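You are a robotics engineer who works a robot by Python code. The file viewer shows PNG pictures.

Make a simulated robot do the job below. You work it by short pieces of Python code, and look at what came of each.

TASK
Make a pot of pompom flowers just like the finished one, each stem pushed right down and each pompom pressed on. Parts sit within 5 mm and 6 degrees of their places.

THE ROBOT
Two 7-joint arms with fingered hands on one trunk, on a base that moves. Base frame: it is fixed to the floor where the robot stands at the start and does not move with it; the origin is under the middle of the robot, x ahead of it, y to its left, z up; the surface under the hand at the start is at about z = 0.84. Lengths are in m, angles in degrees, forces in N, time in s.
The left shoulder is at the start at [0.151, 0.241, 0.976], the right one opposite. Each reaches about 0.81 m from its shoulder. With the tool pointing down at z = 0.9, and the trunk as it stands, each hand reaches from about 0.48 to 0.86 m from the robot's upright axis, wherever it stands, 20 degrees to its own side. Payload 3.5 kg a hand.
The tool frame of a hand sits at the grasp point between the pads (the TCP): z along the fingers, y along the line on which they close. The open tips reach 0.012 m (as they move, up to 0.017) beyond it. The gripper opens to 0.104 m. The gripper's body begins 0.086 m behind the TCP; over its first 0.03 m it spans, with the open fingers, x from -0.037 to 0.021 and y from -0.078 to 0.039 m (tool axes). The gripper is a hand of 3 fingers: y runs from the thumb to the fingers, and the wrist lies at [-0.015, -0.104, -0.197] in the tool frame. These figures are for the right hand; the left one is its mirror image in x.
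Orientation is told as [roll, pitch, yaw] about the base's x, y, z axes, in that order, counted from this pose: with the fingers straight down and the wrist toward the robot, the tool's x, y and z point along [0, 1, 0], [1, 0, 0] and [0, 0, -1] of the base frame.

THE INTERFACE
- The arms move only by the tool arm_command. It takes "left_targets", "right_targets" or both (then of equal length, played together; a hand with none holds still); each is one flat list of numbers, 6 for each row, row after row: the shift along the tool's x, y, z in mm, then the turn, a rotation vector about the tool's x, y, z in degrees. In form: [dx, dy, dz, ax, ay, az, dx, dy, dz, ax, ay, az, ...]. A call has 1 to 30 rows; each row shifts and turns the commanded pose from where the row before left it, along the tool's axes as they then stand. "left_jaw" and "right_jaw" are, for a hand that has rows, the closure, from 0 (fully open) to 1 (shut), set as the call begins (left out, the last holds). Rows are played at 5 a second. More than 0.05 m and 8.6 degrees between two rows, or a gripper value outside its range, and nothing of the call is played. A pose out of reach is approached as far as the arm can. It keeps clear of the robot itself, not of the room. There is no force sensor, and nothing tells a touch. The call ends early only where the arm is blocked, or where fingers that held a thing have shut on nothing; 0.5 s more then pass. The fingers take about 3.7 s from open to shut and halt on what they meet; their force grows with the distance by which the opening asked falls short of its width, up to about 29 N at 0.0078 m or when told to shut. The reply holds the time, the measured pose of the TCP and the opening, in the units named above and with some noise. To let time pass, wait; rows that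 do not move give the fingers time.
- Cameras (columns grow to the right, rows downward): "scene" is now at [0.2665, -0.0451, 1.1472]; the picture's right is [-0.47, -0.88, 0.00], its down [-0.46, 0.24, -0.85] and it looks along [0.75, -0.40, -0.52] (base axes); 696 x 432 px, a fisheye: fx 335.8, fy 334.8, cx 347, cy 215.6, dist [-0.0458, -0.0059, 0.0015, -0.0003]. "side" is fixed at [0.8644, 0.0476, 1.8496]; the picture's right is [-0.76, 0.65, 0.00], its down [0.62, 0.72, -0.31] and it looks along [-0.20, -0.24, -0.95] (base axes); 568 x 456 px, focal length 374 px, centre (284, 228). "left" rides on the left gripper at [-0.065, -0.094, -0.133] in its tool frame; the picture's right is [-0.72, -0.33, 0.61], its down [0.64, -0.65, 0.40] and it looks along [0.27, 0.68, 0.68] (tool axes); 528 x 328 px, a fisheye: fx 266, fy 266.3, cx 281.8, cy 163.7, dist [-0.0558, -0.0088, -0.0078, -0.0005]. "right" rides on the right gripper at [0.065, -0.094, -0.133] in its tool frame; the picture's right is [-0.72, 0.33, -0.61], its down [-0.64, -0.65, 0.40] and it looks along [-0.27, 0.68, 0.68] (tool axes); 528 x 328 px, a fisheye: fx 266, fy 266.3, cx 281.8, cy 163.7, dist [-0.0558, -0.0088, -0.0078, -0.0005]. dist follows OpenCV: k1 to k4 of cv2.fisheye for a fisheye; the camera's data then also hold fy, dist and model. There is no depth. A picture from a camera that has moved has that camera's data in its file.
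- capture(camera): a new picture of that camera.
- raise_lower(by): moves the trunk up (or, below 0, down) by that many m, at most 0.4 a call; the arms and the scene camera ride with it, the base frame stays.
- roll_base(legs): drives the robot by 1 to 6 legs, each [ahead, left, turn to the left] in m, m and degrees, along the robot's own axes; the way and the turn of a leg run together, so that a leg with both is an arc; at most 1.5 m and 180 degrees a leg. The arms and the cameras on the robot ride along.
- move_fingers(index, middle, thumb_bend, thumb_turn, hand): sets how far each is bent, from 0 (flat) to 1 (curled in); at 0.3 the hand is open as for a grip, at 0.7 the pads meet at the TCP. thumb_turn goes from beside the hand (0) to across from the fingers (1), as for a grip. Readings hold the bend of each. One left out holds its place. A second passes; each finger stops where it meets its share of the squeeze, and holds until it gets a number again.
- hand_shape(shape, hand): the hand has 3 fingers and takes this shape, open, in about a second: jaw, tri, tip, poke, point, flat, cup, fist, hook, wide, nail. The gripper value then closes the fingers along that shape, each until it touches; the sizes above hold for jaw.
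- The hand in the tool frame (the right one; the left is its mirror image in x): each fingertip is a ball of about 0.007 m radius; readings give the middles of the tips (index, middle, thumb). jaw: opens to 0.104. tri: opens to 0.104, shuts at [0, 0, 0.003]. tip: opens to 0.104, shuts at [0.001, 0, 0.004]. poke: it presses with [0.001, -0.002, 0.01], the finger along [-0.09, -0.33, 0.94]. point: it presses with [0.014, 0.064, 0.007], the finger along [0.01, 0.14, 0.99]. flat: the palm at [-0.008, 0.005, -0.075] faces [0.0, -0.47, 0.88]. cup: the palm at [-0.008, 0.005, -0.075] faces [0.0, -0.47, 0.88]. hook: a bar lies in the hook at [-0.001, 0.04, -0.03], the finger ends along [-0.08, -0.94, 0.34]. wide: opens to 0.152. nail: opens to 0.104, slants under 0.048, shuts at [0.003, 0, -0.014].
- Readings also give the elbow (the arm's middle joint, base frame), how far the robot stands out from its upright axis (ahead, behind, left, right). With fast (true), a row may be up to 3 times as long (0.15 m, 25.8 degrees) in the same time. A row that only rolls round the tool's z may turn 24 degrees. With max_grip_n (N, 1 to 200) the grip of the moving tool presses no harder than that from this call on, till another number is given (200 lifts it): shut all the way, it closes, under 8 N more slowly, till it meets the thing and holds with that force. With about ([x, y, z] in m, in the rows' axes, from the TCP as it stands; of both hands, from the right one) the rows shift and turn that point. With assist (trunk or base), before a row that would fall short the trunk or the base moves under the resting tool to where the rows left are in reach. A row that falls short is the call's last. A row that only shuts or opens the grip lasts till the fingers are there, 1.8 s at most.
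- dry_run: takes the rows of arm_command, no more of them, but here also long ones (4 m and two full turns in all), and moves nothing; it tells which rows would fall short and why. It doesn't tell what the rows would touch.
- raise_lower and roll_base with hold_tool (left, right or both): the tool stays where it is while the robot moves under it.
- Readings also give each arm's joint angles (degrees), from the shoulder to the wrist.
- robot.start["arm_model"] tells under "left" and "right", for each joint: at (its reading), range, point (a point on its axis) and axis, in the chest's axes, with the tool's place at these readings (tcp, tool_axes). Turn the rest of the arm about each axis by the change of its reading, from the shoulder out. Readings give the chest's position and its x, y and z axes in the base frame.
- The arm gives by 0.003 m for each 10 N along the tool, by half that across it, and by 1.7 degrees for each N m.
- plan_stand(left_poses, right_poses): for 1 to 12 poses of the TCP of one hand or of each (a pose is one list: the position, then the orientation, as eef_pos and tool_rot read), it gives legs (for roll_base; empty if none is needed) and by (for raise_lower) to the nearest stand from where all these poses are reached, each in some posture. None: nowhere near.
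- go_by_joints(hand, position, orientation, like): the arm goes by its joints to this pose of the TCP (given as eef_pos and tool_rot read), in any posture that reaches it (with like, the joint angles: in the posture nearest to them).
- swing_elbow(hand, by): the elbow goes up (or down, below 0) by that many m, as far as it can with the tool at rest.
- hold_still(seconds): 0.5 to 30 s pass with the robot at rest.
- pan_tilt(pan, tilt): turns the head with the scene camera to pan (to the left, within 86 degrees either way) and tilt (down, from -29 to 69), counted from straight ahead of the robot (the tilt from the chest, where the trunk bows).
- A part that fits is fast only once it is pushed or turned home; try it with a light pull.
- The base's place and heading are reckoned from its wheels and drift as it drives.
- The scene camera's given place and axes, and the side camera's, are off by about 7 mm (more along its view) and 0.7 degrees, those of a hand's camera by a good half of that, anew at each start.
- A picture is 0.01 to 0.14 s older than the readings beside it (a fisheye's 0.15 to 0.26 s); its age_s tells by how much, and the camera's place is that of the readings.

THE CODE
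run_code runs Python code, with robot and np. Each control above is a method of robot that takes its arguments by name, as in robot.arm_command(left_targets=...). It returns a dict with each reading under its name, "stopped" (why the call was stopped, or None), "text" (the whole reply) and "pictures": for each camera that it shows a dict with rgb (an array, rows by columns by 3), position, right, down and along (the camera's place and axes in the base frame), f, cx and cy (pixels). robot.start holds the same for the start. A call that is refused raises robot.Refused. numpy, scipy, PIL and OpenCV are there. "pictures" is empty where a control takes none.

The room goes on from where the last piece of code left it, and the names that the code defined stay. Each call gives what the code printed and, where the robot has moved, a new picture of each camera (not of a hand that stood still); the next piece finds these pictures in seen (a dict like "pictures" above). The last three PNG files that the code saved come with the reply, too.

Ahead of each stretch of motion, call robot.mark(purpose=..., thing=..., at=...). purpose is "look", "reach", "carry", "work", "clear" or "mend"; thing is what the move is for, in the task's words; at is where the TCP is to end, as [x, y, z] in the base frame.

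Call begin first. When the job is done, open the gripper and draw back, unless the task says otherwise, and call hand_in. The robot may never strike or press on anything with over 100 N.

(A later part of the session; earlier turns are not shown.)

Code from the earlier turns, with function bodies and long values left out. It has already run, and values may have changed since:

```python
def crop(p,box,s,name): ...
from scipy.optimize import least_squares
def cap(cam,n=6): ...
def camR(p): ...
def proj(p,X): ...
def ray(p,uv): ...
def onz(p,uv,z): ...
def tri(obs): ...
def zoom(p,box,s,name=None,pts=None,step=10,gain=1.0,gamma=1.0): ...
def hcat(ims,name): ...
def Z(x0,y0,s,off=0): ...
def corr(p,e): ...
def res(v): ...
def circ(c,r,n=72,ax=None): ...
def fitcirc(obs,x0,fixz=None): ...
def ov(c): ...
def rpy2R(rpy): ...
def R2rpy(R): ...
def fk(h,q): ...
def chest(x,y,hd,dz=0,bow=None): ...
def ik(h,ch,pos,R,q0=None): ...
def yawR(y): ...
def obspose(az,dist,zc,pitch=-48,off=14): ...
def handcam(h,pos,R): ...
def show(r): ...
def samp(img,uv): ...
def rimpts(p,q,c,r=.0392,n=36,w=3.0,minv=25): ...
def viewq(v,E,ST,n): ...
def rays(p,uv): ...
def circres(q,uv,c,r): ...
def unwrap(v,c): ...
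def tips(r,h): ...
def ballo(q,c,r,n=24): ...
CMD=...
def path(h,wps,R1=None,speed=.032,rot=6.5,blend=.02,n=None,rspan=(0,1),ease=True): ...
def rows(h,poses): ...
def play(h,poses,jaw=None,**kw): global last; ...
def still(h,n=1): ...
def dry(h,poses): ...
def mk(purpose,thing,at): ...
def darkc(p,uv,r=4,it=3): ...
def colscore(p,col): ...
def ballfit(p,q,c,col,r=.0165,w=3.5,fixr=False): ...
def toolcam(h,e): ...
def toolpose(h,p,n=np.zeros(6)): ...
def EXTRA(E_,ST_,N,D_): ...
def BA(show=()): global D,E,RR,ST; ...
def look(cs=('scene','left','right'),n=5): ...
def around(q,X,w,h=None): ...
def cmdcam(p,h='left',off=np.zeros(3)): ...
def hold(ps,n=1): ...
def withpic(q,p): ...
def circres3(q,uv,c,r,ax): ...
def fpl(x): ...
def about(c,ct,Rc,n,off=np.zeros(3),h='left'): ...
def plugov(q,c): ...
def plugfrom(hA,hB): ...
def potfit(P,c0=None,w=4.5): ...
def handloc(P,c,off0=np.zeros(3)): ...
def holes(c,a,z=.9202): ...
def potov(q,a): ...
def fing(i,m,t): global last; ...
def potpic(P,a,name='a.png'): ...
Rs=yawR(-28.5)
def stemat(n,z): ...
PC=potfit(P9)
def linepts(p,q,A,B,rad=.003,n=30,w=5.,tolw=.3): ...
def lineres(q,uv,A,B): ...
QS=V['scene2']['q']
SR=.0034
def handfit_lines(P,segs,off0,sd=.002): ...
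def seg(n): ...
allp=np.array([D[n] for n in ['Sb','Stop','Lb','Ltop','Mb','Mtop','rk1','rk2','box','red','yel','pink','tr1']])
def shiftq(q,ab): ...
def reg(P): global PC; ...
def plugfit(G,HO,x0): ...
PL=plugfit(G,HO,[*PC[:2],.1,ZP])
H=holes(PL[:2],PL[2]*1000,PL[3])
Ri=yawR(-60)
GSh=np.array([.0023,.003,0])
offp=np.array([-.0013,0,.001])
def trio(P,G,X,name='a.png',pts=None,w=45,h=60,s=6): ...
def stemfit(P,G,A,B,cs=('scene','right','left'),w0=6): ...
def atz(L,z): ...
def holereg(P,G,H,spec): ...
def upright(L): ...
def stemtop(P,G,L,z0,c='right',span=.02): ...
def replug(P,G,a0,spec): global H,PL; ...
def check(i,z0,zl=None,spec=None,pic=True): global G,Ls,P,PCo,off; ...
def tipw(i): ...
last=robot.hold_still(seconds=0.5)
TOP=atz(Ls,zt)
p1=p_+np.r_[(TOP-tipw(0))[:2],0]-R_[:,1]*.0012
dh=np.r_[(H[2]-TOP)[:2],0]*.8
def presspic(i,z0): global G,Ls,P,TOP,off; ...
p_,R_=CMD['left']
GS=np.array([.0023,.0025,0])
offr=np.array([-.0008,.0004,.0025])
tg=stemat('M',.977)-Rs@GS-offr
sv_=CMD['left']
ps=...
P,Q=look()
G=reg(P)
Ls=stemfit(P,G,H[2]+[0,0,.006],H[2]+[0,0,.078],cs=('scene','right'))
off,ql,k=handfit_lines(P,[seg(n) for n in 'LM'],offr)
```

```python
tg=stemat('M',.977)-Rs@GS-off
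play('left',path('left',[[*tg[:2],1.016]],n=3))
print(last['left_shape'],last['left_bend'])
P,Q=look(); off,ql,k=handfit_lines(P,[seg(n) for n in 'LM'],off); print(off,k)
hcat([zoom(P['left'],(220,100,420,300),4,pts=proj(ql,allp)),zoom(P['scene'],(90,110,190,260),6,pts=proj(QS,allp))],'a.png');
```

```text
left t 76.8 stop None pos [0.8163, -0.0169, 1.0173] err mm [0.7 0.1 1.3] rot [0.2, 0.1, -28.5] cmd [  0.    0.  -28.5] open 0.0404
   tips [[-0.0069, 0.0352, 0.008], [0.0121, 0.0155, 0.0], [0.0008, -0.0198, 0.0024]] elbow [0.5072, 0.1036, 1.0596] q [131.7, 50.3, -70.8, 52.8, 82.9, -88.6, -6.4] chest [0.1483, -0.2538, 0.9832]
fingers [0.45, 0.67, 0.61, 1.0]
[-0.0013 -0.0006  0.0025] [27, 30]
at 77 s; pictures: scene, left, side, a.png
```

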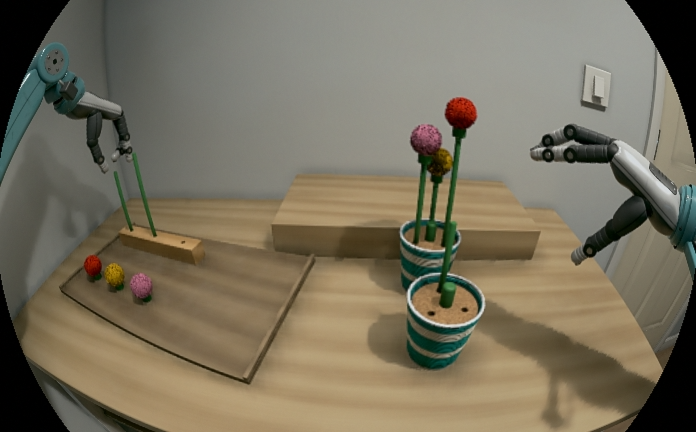

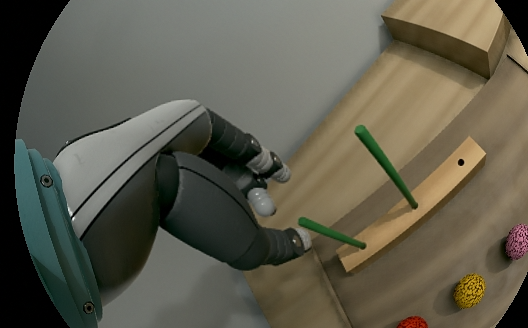

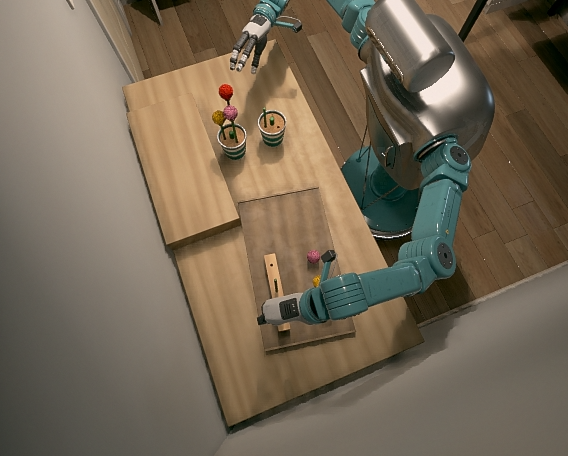

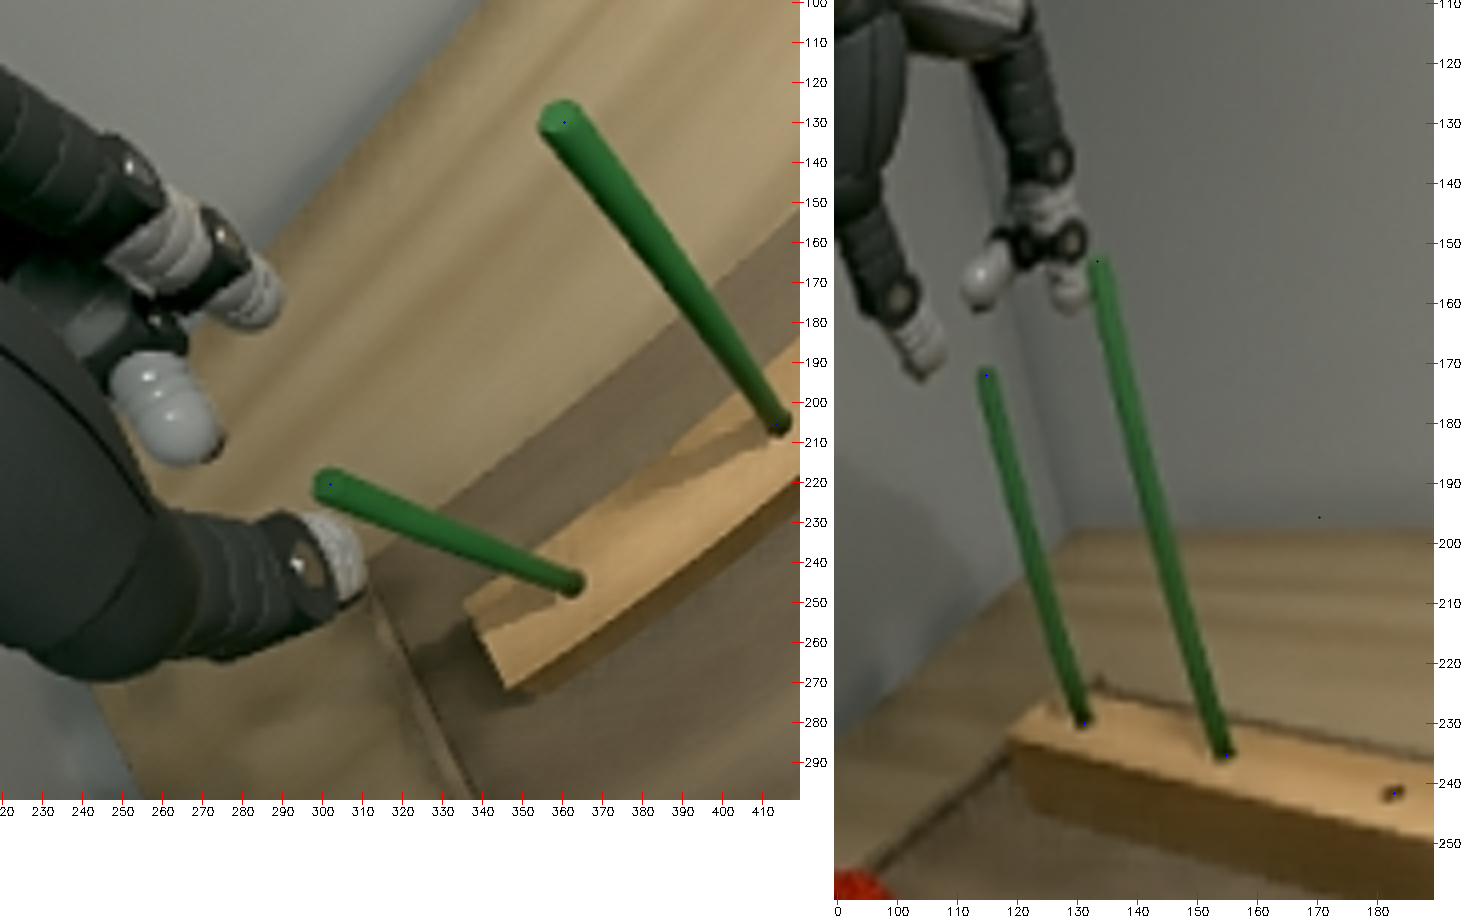

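```python
last=robot.hand_shape(shape='jaw',hand='left'); print(last['left_bend'],last['left_fingertips'])
tg=stemat('M',.977)-Rs@GS-np.array([-.0005,-.0003,.0022])
play('left',path('left',[tg],n=11),jaw=.76); print(last['left_bend'])
P,Q=look(); off,ql,k=handfit_lines(P,[seg(n) for n in 'LM'],off); print(off,k,'stem in tool',Rs.T@(stemat('M',.974)-CMD['left'][0]-off))
hcat([zoom(P['left'],(220,100,420,300),4,pts=proj(ql,allp)),zoom(P['scene'],(90,110,190,260),6,pts=proj(QS,allp))],'a.png');
```

```text
[0.31, 0.31, 0.34, 0.98] [[-0.0063, 0.0579, 0.004], [0.0113, 0.0583, 0.0042], [-0.0008, -0.0574, 0.0013]]
left t 80.4 stop None pos [0.813, -0.0182, 0.9763] err mm [-0.1  0.1  1.5] rot [0.2, 0.1, -28.5] cmd [  0.    0.  -28.5] open 0.0255
   tips [[-0.0068, 0.0204, 0.0037], [0.0115, 0.0187, 0.004], [-0.0001, -0.0203, 0.0035]] elbow [0.4975, 0.1258, 1.0336] q [125.3, 55.7, -70.0, 62.8, 83.5, -84.5, -2.3] chest [0.1483, -0.2538, 0.9832]
[0.6, 0.61, 0.61, 1.0]
[-0.0018 -0.0007  0.0025] [29, 30] stem in tool [0.0033 0.0035 0.0033]
at 80 s; pictures: scene, left, side, a.png
```

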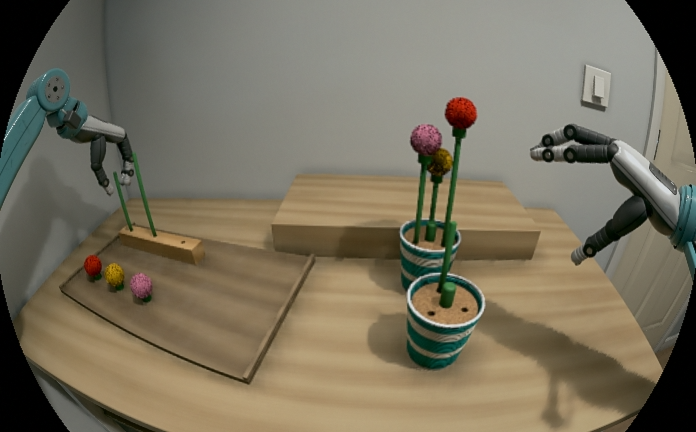

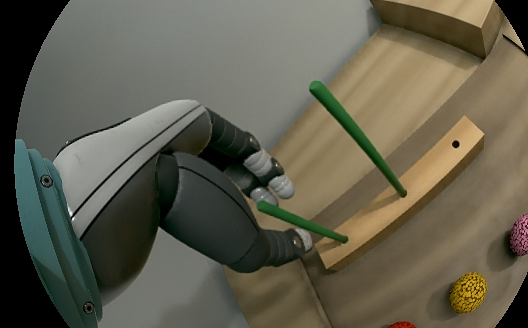

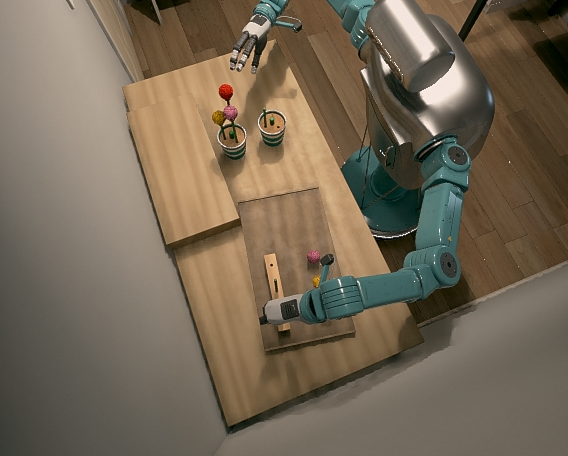

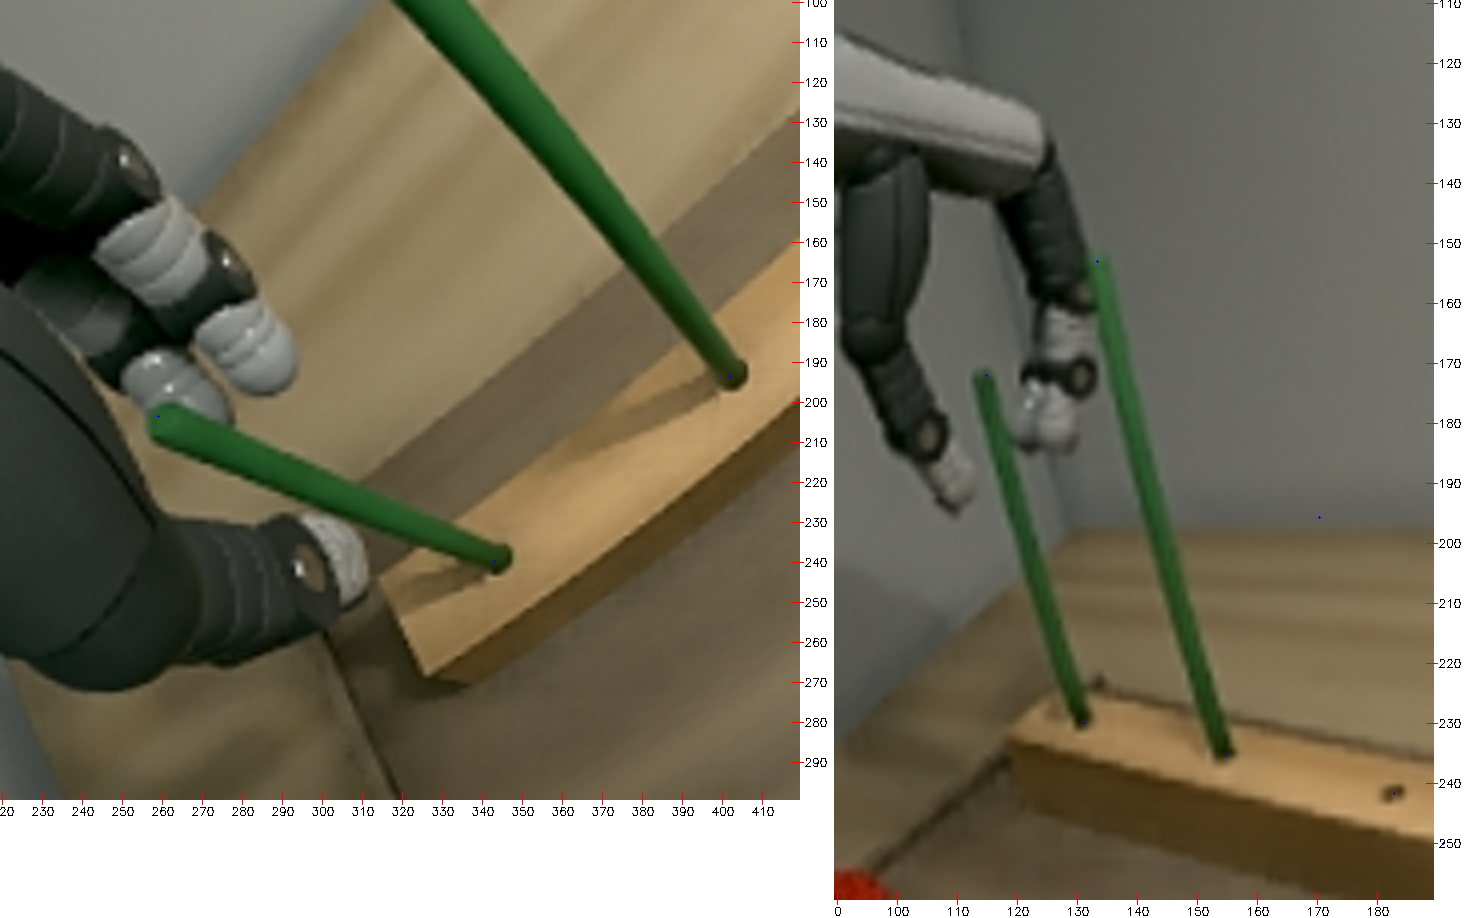

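```python
fing(.703,.703,.71)
P,Q=look(('left',),3); zoom(P['left'],(220,150,380,280),4,'b.png')
def carrystem(i,ztcp,vias,name,Rt):
    tg=np.r_[H[i][:2],ztcp]-Rt@GSh-offp
    p_=CMD['left'][0]
    mk('carry',name,tg-[0,0,.038])
    ps=[(p_+[0,0,d],Rs) for d in (.003,.009,.018,.029,.042)]
    sv_=CMD['left']; CMD['left']=list(ps[-1])
    ps+=path('left',[p_+[0,0,.07]]+vias+[tg+[0,0,.035],tg],Rt,blend=.014,speed=.038,rspan=(.05,.85)); CMD['left']=sv_
    print(len(ps)); play('left',hold(ps))
carrystem(0,1.058,[[.72,-.035,1.085],[.53,-.30,1.10]],'medium stem',Ri)
PCo=PC.copy(); P,Q=look(); G=reg(P); off,G['left']=handloc(P,PC,offp); print(off)
trio(P,G,H[0]+[0,0,.06],pts=H,w=70,h=85,s=4);
```

```text
fingers t 81.7 None [0.7, 0.7, 0.71, 1.0] [[-0.006, 0.0049, 0.0042], [0.0116, 0.0074, 0.0035], [0.0001, -0.0058, 0.0023]] 0.0001 [0.  0.  1.6]
28
left t 87.7 stop None pos [0.4784, -0.433, 1.0568] err mm [-0.8 -1.8 -0.2] rot [0.3, 0.0, -59.9] cmd [  0.   0. -60.] open 0.0001
   tips [[-0.0052, 0.0048, 0.002], [0.0109, 0.0077, 0.0038], [-0.0002, -0.0046, 0.0023]] elbow [0.5023, -0.09, 1.1321] q [141.0, 11.2, -70.0, 89.6, 93.6, -87.6, 44.9] chest [0.1499, -0.2538, 0.9842]
pot [ 0.4882 -0.4525  0.929 ]
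[-0.0012  0.      0.0023]
{'scene': (370, 180, 510, 350), 'right': (48, 52, 188, 222), 'left': (266, 150, 406, 320)}
at 88 s; pictures: scene, left, side, b.png, a.png
```

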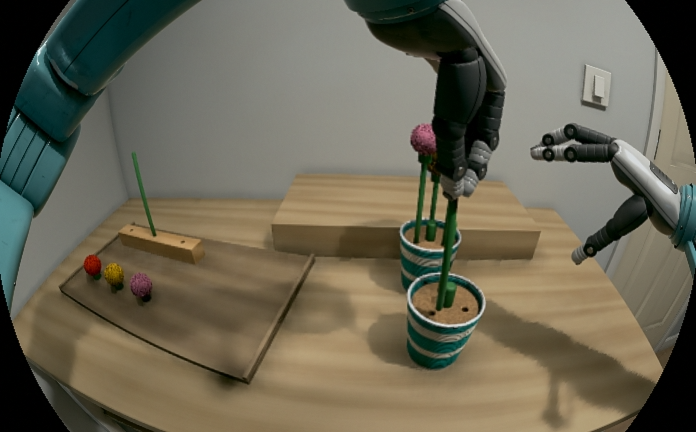

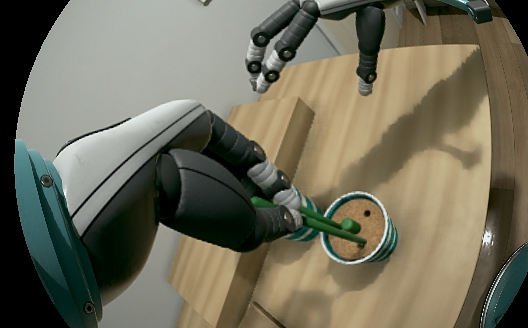

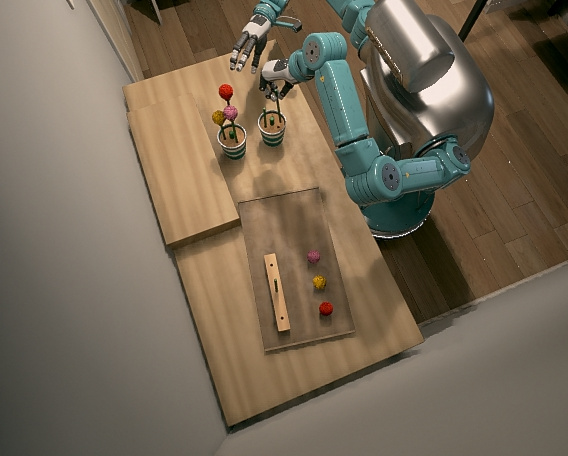

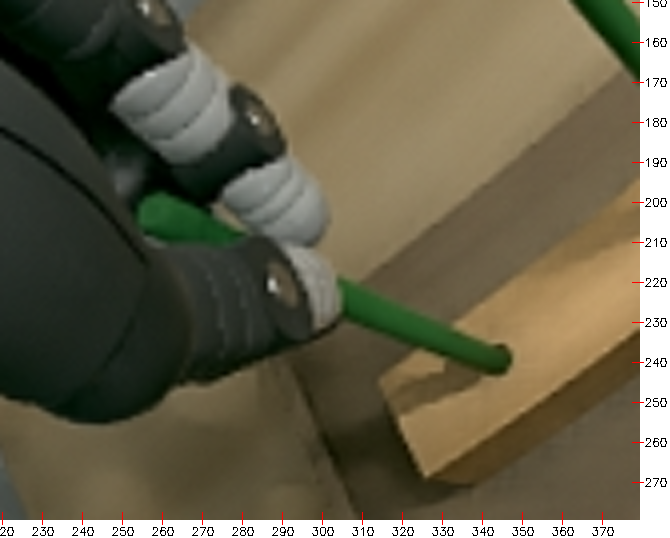

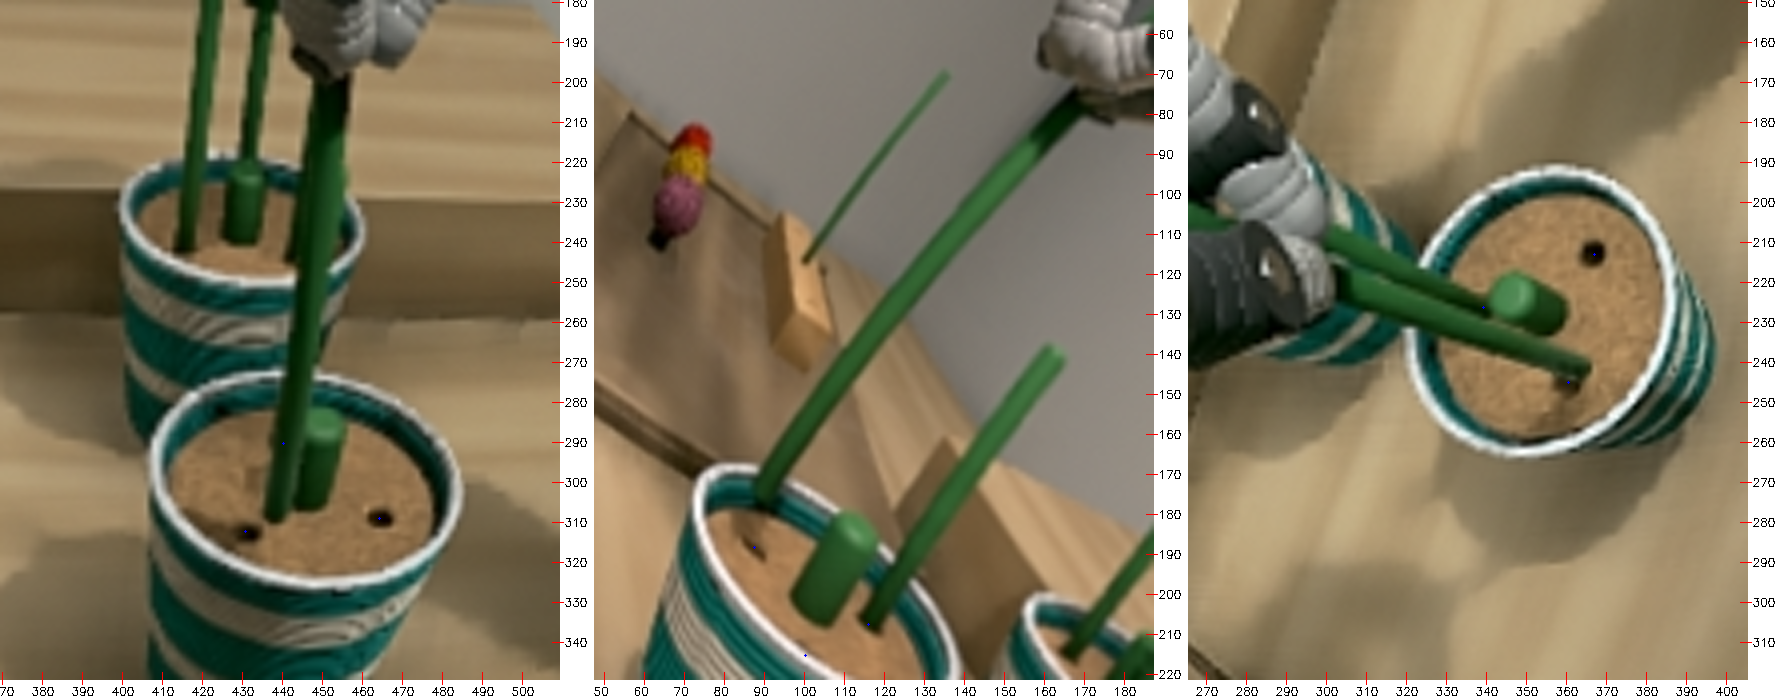

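```python
def stemfit2(P,G,A,B,zr,cs=('scene','right','left'),w0=4,grip=True):
    A=np.array(A,float);B=np.array(B,float); gp=CMD['left'][0]+off+CMD['left'][1]@np.array([.0025,.0035,.003])
    for w in (w0,2.5):
        ob={c:linepts(P[c],G[c],atz((A,B),zr[c][0]),atz((A,B),zr[c][1]),SR,n=40,w=w,tolw=.2) for c in cs}
        def f(x):
            L=(np.r_[x[:2],A[2]],np.r_[x[2:],B[2]])
            return np.concatenate([lineres(G[c],ob[c],*L) for c in cs]+([(atz(L,gp[2])-gp)[:2]*400] if grip else []))
        s=least_squares(f,np.r_[A[:2],B[:2]],x_scale=.001,loss='soft_l1',f_scale=.3); A[:2]=s.x[:2];B[:2]=s.x[2:]
    print('stem',{c:(len(ob[c]),round(float(np.mean(lineres(G[c],ob[c],A,B))),2),round(float(np.std(lineres(G[c],ob[c],A,B))),2)) for c in cs if len(ob[c])},'tilt',np.degrees((B-A)[:2]/(B-A)[2]),'grip res',np.round((atz((A,B),gp[2])-gp)*1000,1))
    return A,B
T0=tri([(G['scene'],(438,308)),(G['right'],(89.5,177.5))]); print(T0)
gp=CMD['left'][0]+off+CMD['left'][1]@GSh
Ls=stemfit2(P,G,T0[0],gp,dict(scene=(.933,1.04),right=(.94,1.04),left=(.933,1.03))); zt_=T0[0][2]; print((atz(Ls,zt_)-H[0])*1000)
pts=np.array([atz(Ls,z) for z in np.arange(.92,1.04,.005)]+list(circ(H[0],.004,16)))
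trio(P,G,H[0]+[0,0,.01],pts=pts,w=20,h=25,s=13);
```

```text
(array([ 0.4734, -0.4342,  0.9332]), [array([ 0. , -0.3]), array([-0.3,  0.1])])
stem {'scene': (11, 0.06, 0.25), 'right': (40, 0.01, 0.08), 'left': (4, -0.21, 0.19)} tilt [5.4285 0.0884] grip res [ 1.4 -0.4  0. ]
[-9.7225 -0.8916 13.6271]
{'scene': (412, 280, 452, 330), 'right': (72, 155, 112, 205), 'left': (337, 218, 377, 268)}
at 88 s; pictures: a.png
```

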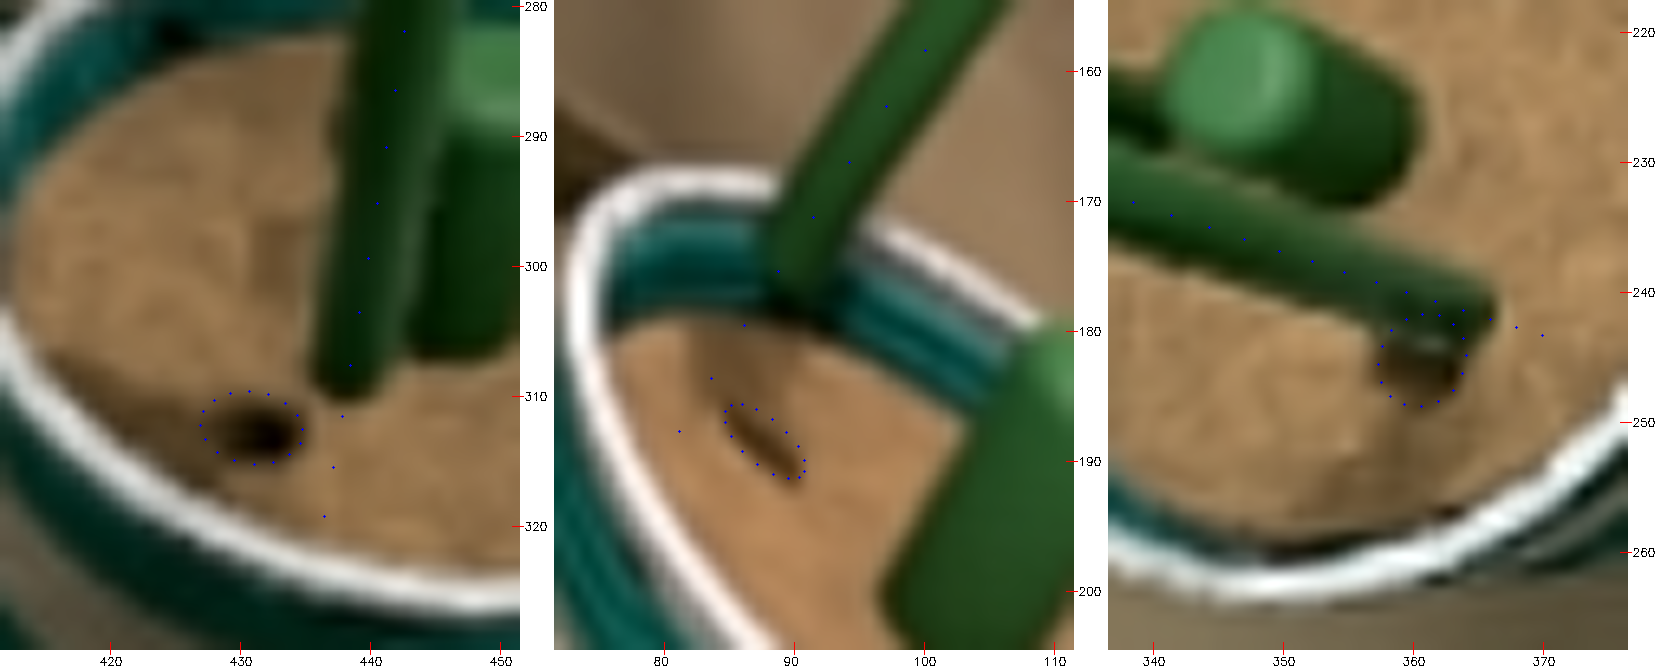

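```python
HT=H[0]+[-.0002,-.0002,0]
play('left',hold(about(atz(Ls,.934),np.r_[HT[:2],.926],upright(Ls),4,off)))
def aim(i,ztop,zr=None):
    global P,G,off,Ls
    P,Q=look(); G=reg(P); off,G['left']=handloc(P,PC,off); print(off)
    gp=CMD['left'][0]+off+CMD['left'][1]@GSh
    Ls=stemfit2(P,G,HT+[0,0,.006],gp,zr or dict(scene=(.927,ztop),right=(.927,ztop),left=(.927,ztop-.01)),w0=5); print('tip err',(atz(Ls,.923)-HT)*1000)
    pts=np.array([atz(Ls,z) for z in np.arange(.92,1.04,.005)]+list(circ(HT,.004,16)))
    trio(P,G,H[i]+[0,0,.01],pts=pts,w=20,h=25,s=13)
aim(0,1.03)
```

```text
left t 89.1 stop None pos [0.4774, -0.4316, 1.049] err mm [ 0.6 -0.9 -0. ] rot [4.6, -2.7, -59.8] cmd [  4.7  -2.6 -60.1] open 0.0001
   tips [[-0.0052, 0.0048, 0.002], [0.0109, 0.0077, 0.0038], [-0.0002, -0.0046, 0.0023]] elbow [0.5001, -0.0857, 1.1353] q [141.7, 11.7, -71.4, 94.5, 89.9, -87.0, 47.1] chest [0.1499, -0.2538, 0.9842]
pot [ 0.4882 -0.4525  0.929 ]
[-0.0014  0.0001 -0.0008]
stem {'scene': (7, -0.25, 0.14), 'right': (37, -0.0, 0.09), 'left': (24, 0.07, 0.16)} tilt [ 0.0132 -0.1163] grip res [ 1.6 -0.5  0. ]
tip err [-0.0228  0.1818  3.441 ]
{'scene': (412, 280, 452, 330), 'right': (72, 155, 112, 205), 'left': (341, 215, 381, 265)}
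at 89 s; pictures: scene, left, side, a.png
```

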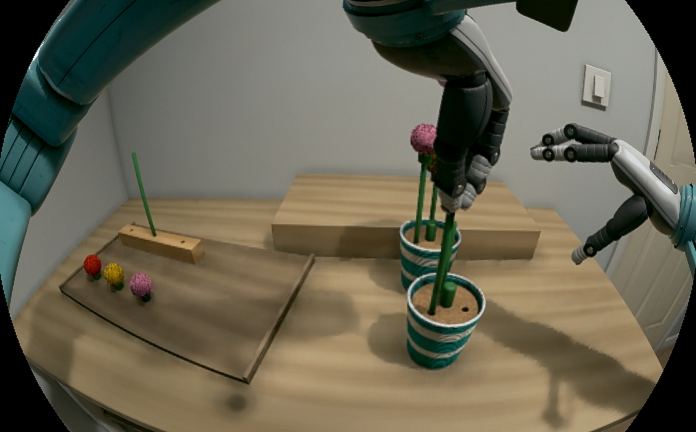

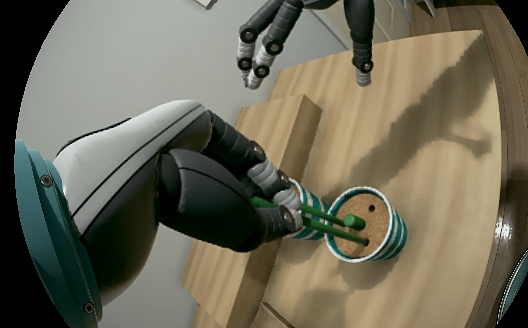

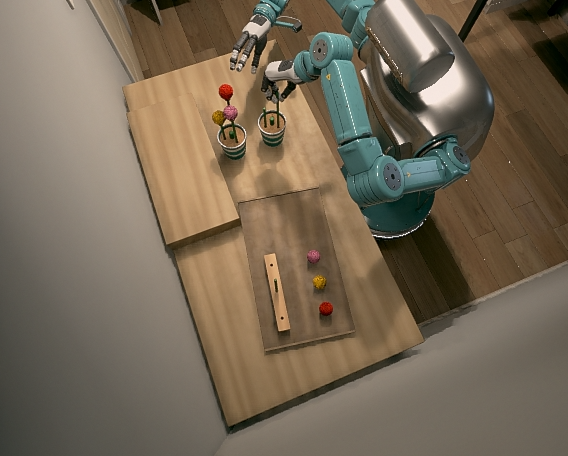

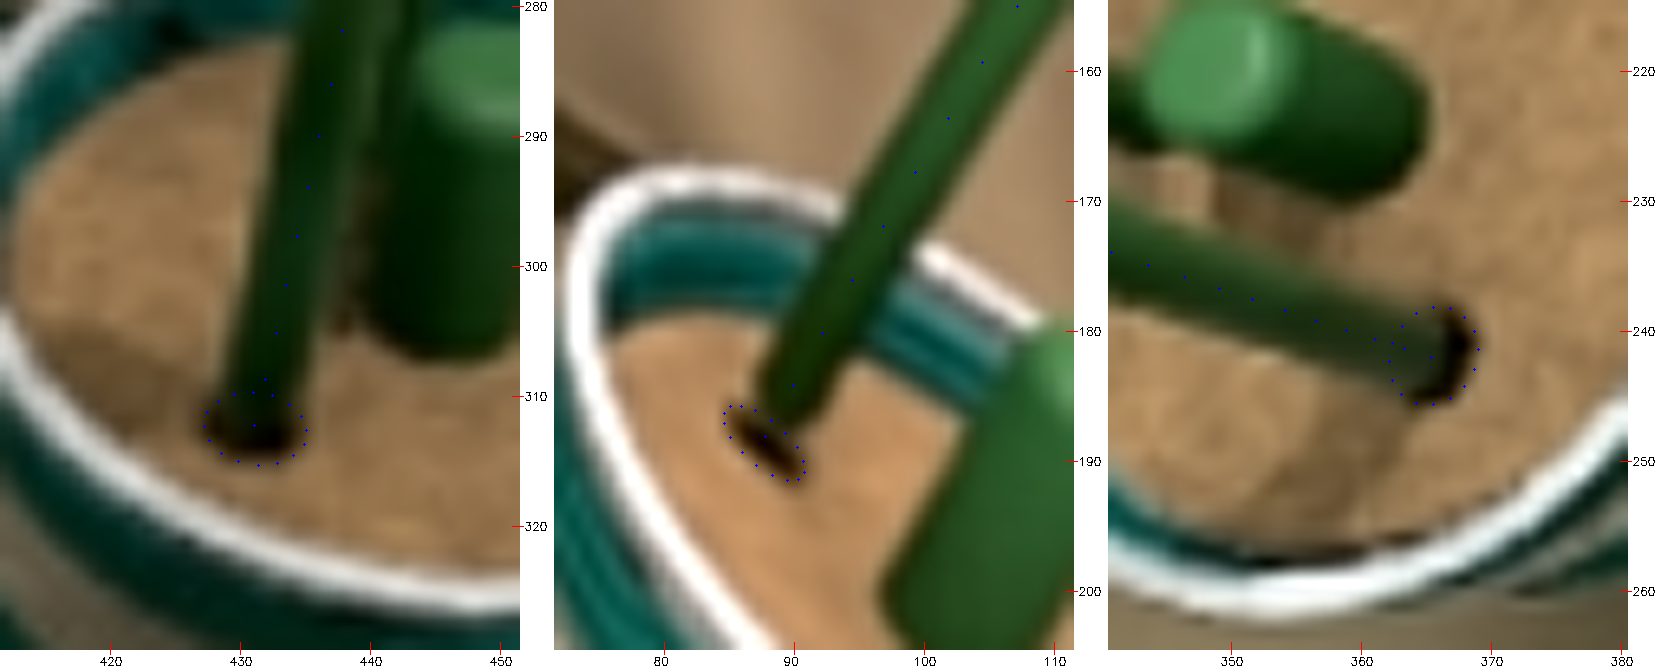

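```python
p_,R_=CMD['left']
mk('work','medium stem',p_-[0,0,.031])
play('left',[(p_-[0,0,d],R_) for d in (.002,.005,.009,.014,.020,.025,.029,.031)])
P,Q=look(); G=reg(P); off,G['left']=handloc(P,PC,off); print(off)
Ls=stemfit2(P,G,*Ls,dict(scene=(.927,1.0),right=(.927,1.035),left=(.927,1.0))); print('top',stemtop(P,G,Ls,1.04))
trio(P,G,H[0]+[0,0,.06],pts=H,w=70,h=85,s=4);
```

```text
left t 91.2 stop None pos [0.4764, -0.4318, 1.0198] err mm [-0.4 -1.1  1.8] rot [4.6, -2.7, -59.8] cmd [  4.7  -2.6 -60.1] open 0.0001
   tips [[-0.0052, 0.0048, 0.002], [0.0109, 0.0077, 0.0038], [-0.0002, -0.0046, 0.0023]] elbow [0.5071, -0.0818, 1.1237] q [139.4, 13.0, -73.8, 99.7, 87.6, -84.4, 50.4] chest [0.1476, -0.2546, 0.9845]
pot [ 0.488  -0.4523  0.9291]
[-0.0026 -0.0002  0.0006]
stem {'scene': (6, -0.13, 0.13), 'right': (28, -0.0, 0.08), 'left': (25, 0.03, 0.12)} tilt [-0.6537 -0.3543] grip res [ 1.8 -1.1  0. ]
top 1.0413999999999977
{'scene': (371, 180, 511, 350), 'right': (48, 52, 188, 222), 'left': (242, 140, 382, 310)}
at 91 s; pictures: scene, left, side, a.png
```

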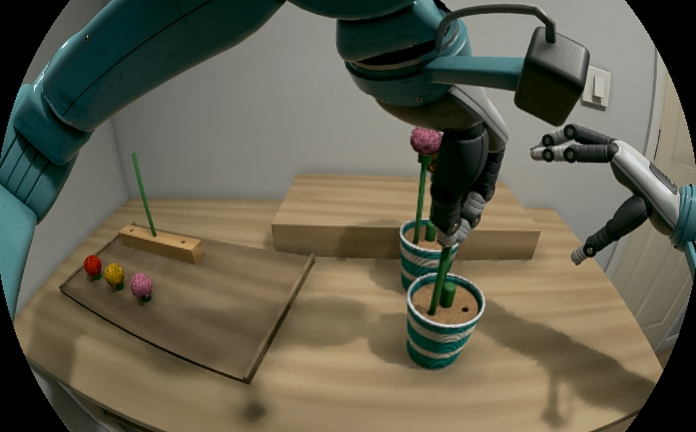

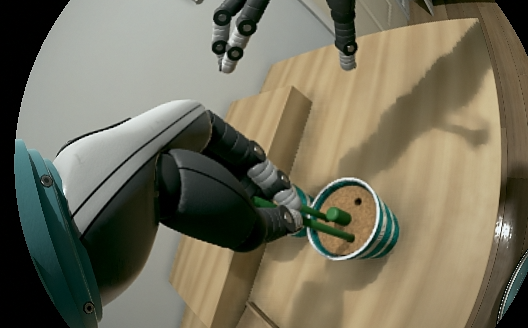

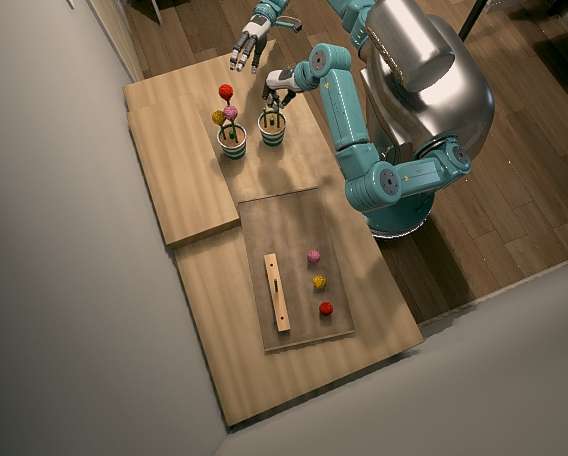

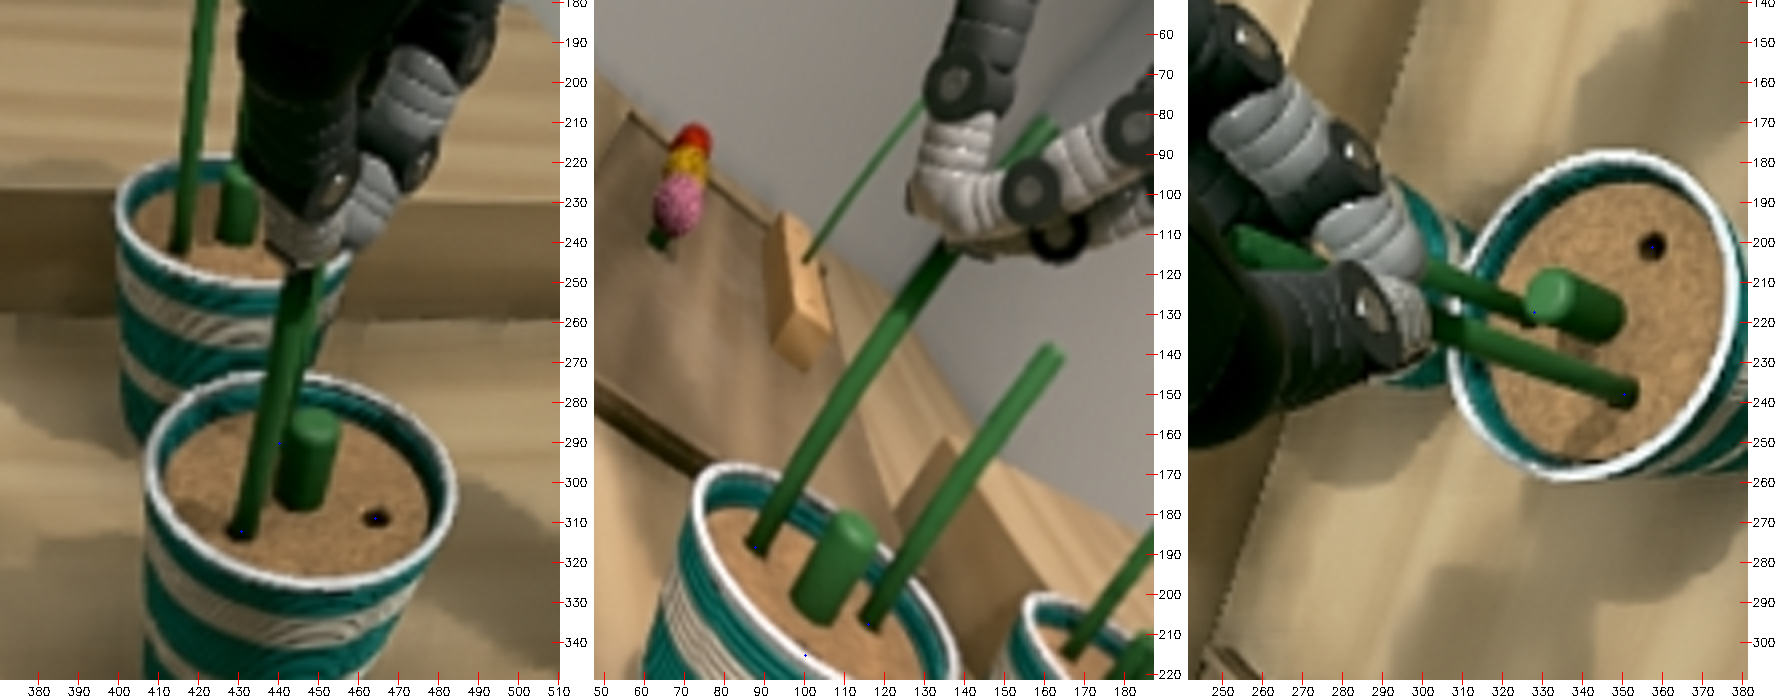

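```python
def freestem(i,z0,name,Rt):
    global last,P,G,off,Ls,TOP
    mk('clear',name,CMD['left'][0]+[0,0,.04])
    last=robot.move_fingers(index=.60,thumb_bend=.61,hand='left'); print(last['left_bend'],last['left_fingertips'])
    P,Q=look(); G=reg(P); off,G['left']=handloc(P,PC,off); print(off)
    Ls=stemfit2(P,G,*Ls,dict(scene=(.927,z0-.03),right=(.927,z0-.004),left=(.927,z0-.004)),grip=False,w0=6); TOP=atz(Ls,z0); print('top',stemtop(P,G,Ls,z0),TOP,'in tool',CMD['left'][1].T@(atz(Ls,CMD['left'][0][2])-CMD['left'][0]-off))
    trio(P,G,H[i]+[0,0,(z0-.92)*.55],pts=np.array([atz(Ls,z) for z in np.arange(z0,.92,-.01)]),w=75,h=90,s=4)
freestem(0,1.039,'medium stem',Ri)
```

```text
[0.59, 0.7, 0.62, 1.0] [[-0.0061, 0.021, 0.0039], [0.0108, 0.0071, 0.004], [0.0017, -0.02, 0.0032]]
pot [ 0.4882 -0.4523  0.9289]
[-0.0022 -0.0006  0.0005]
stem {'scene': (11, 0.04, 0.35), 'right': (35, 0.0, 0.08), 'left': (17, -0.0, 0.19)} tilt [-3.4128  0.0683] grip res [-3.8  0.5  0. ]
top 1.0381999999999978 [ 0.4736 -0.4325  1.039 ] in tool [-0.0004  0.0012  0.0006]
{'scene': (366, 170, 516, 350), 'right': (47, 43, 197, 223), 'left': (233, 134, 383, 314)}
at 92 s; pictures: scene, left, side, a.png
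```

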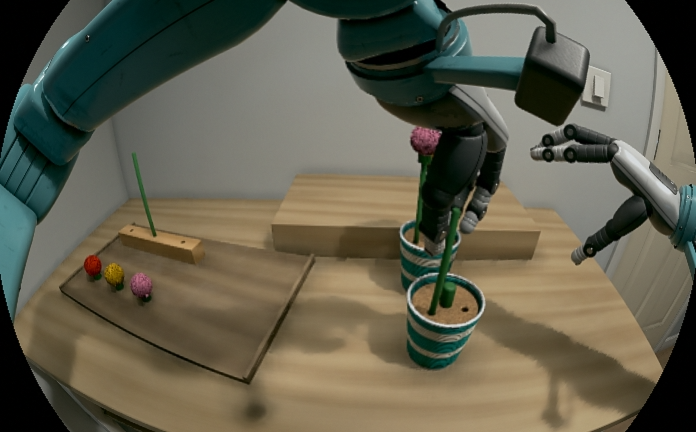

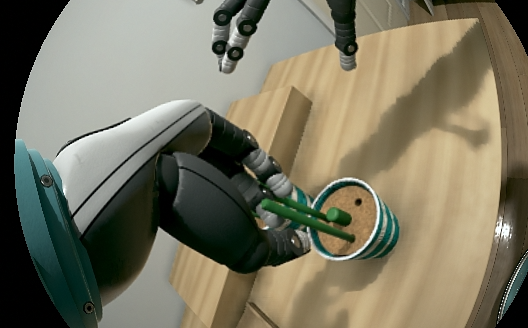

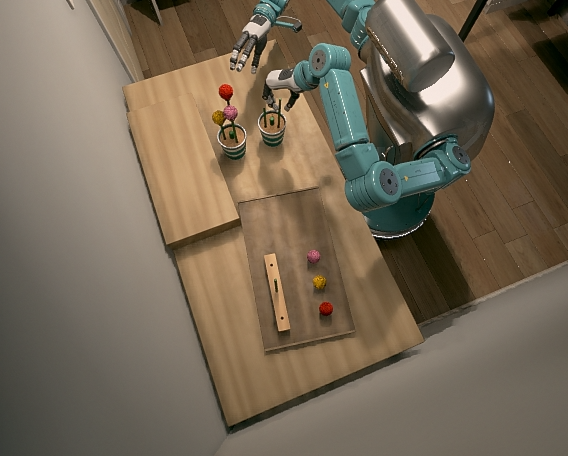

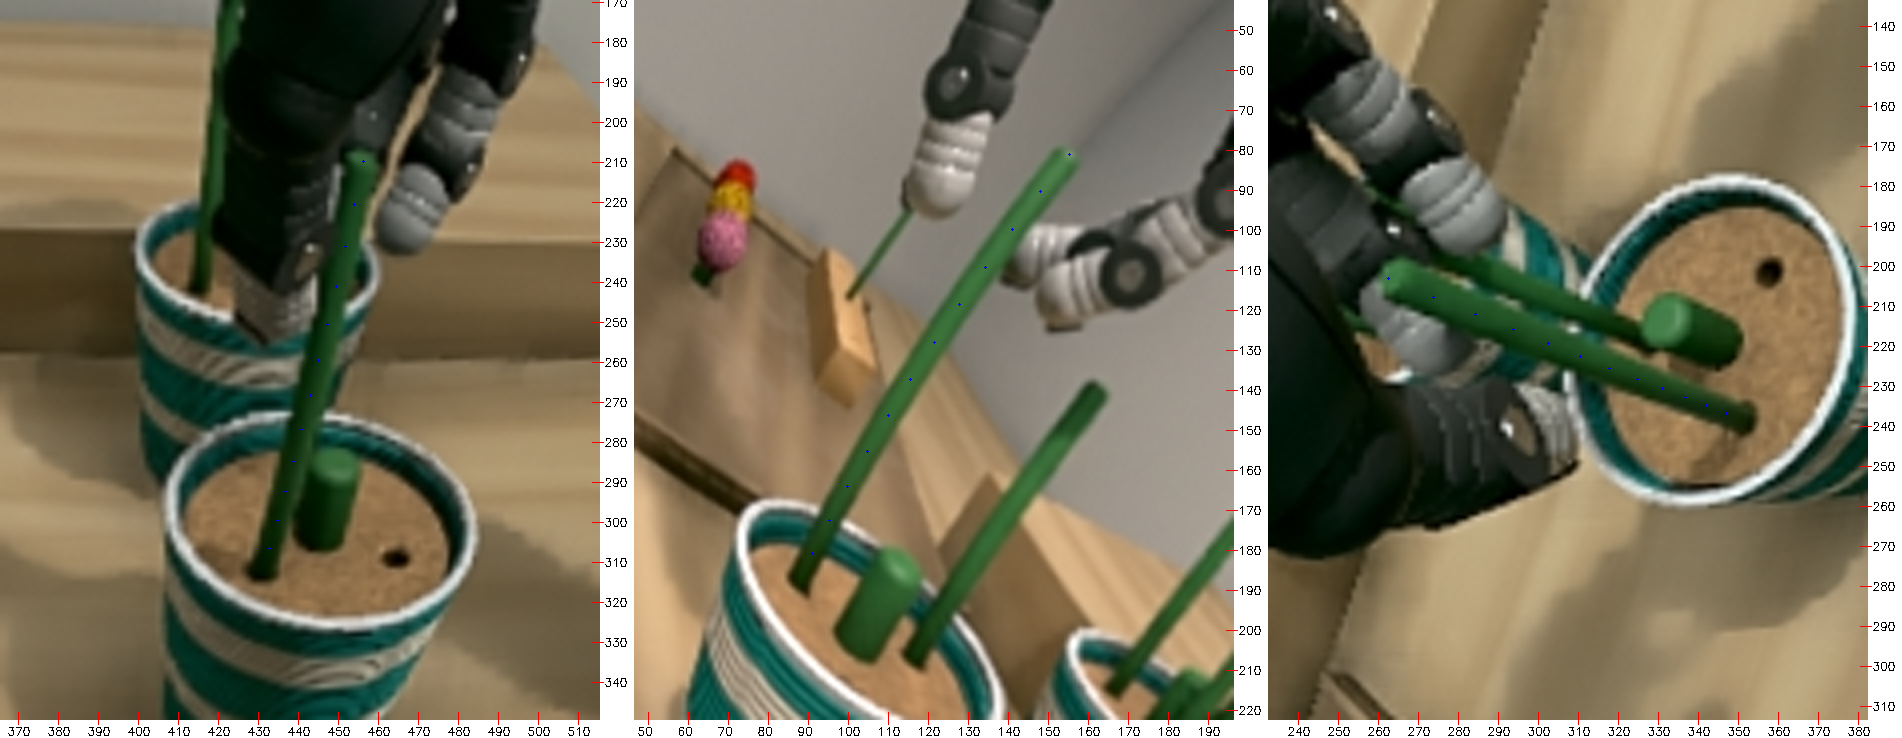

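```python
def overtop(i,z0,name,Rt):
    global P,G,off,Ls,TOP
    p_,R_=CMD['left']; ft=np.array(last['left_fingertips'][0])
    tg=TOP+[0,0,.0075+.008]-Rt@(ft+[0,.0008,0])-off
    mk('reach',name,tg-[0,0,.008])
    play('left',hold(path('left',[[*p_[:2],tg[2]+.001],tg],Rt,blend=.005,n=6,rspan=(.4,1))))
    P,Q=look(); G=reg(P); off,G['left']=handloc(P,PC,off); print(off)
    Ls=stemfit2(P,G,*Ls,dict(scene=(.927,z0-.004),right=(.927,z0-.004),left=(.927,z0-.004)),grip=False,w0=5); TOP=atz(Ls,stemtop(P,G,Ls,z0)); print('top',TOP,'tip',tipw(0))
    bs={c:around(G[c],TOP+[0,0,.005],30,35) for c in G}; print(bs)
    hcat([zoom(P[c],bs[c],8,pts=np.vstack([ballo(G[c],tipw(0),.007),proj(G[c],[TOP+[0,0,d] for d in (0,.005,.01,.015,.02)])])) for c in bs],'a.png')
overtop(0,1.0385,'medium stem',Ri)
```

```text
left t 93.9 stop None pos [0.4693, -0.4106, 1.0568] err mm [-1.  -0.6 -1.1] rot [0.0, 0.2, -59.9] cmd [  0.   0. -60.] open 0.0256
   tips [[-0.0062, 0.0199, 0.0042], [0.0108, 0.0071, 0.004], [0.0017, -0.02, 0.0032]] elbow [0.5016, -0.0699, 1.1305] q [141.0, 14.6, -68.6, 94.8, 95.1, -88.8, 47.1] chest [0.1477, -0.2546, 0.9844]
pot [ 0.4883 -0.4523  0.9289]
[-0.0018 -0.0001  0.0006]
stem {'scene': (4, 0.03, 0.05), 'right': (37, 0.0, 0.07), 'left': (10, -0.05, 0.31)} tilt [-3.6476 -0.1275] grip res [ -0. -21.   0.]
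top [ 0.4734 -0.4328  1.0381] tip [ 0.473  -0.4304  1.0542]
{'scene': (427, 170, 487, 240), 'right': (128, 42, 188, 112), 'left': (264, 155, 324, 225)}
at 94 s; pictures: scene, left, side, a.png
```

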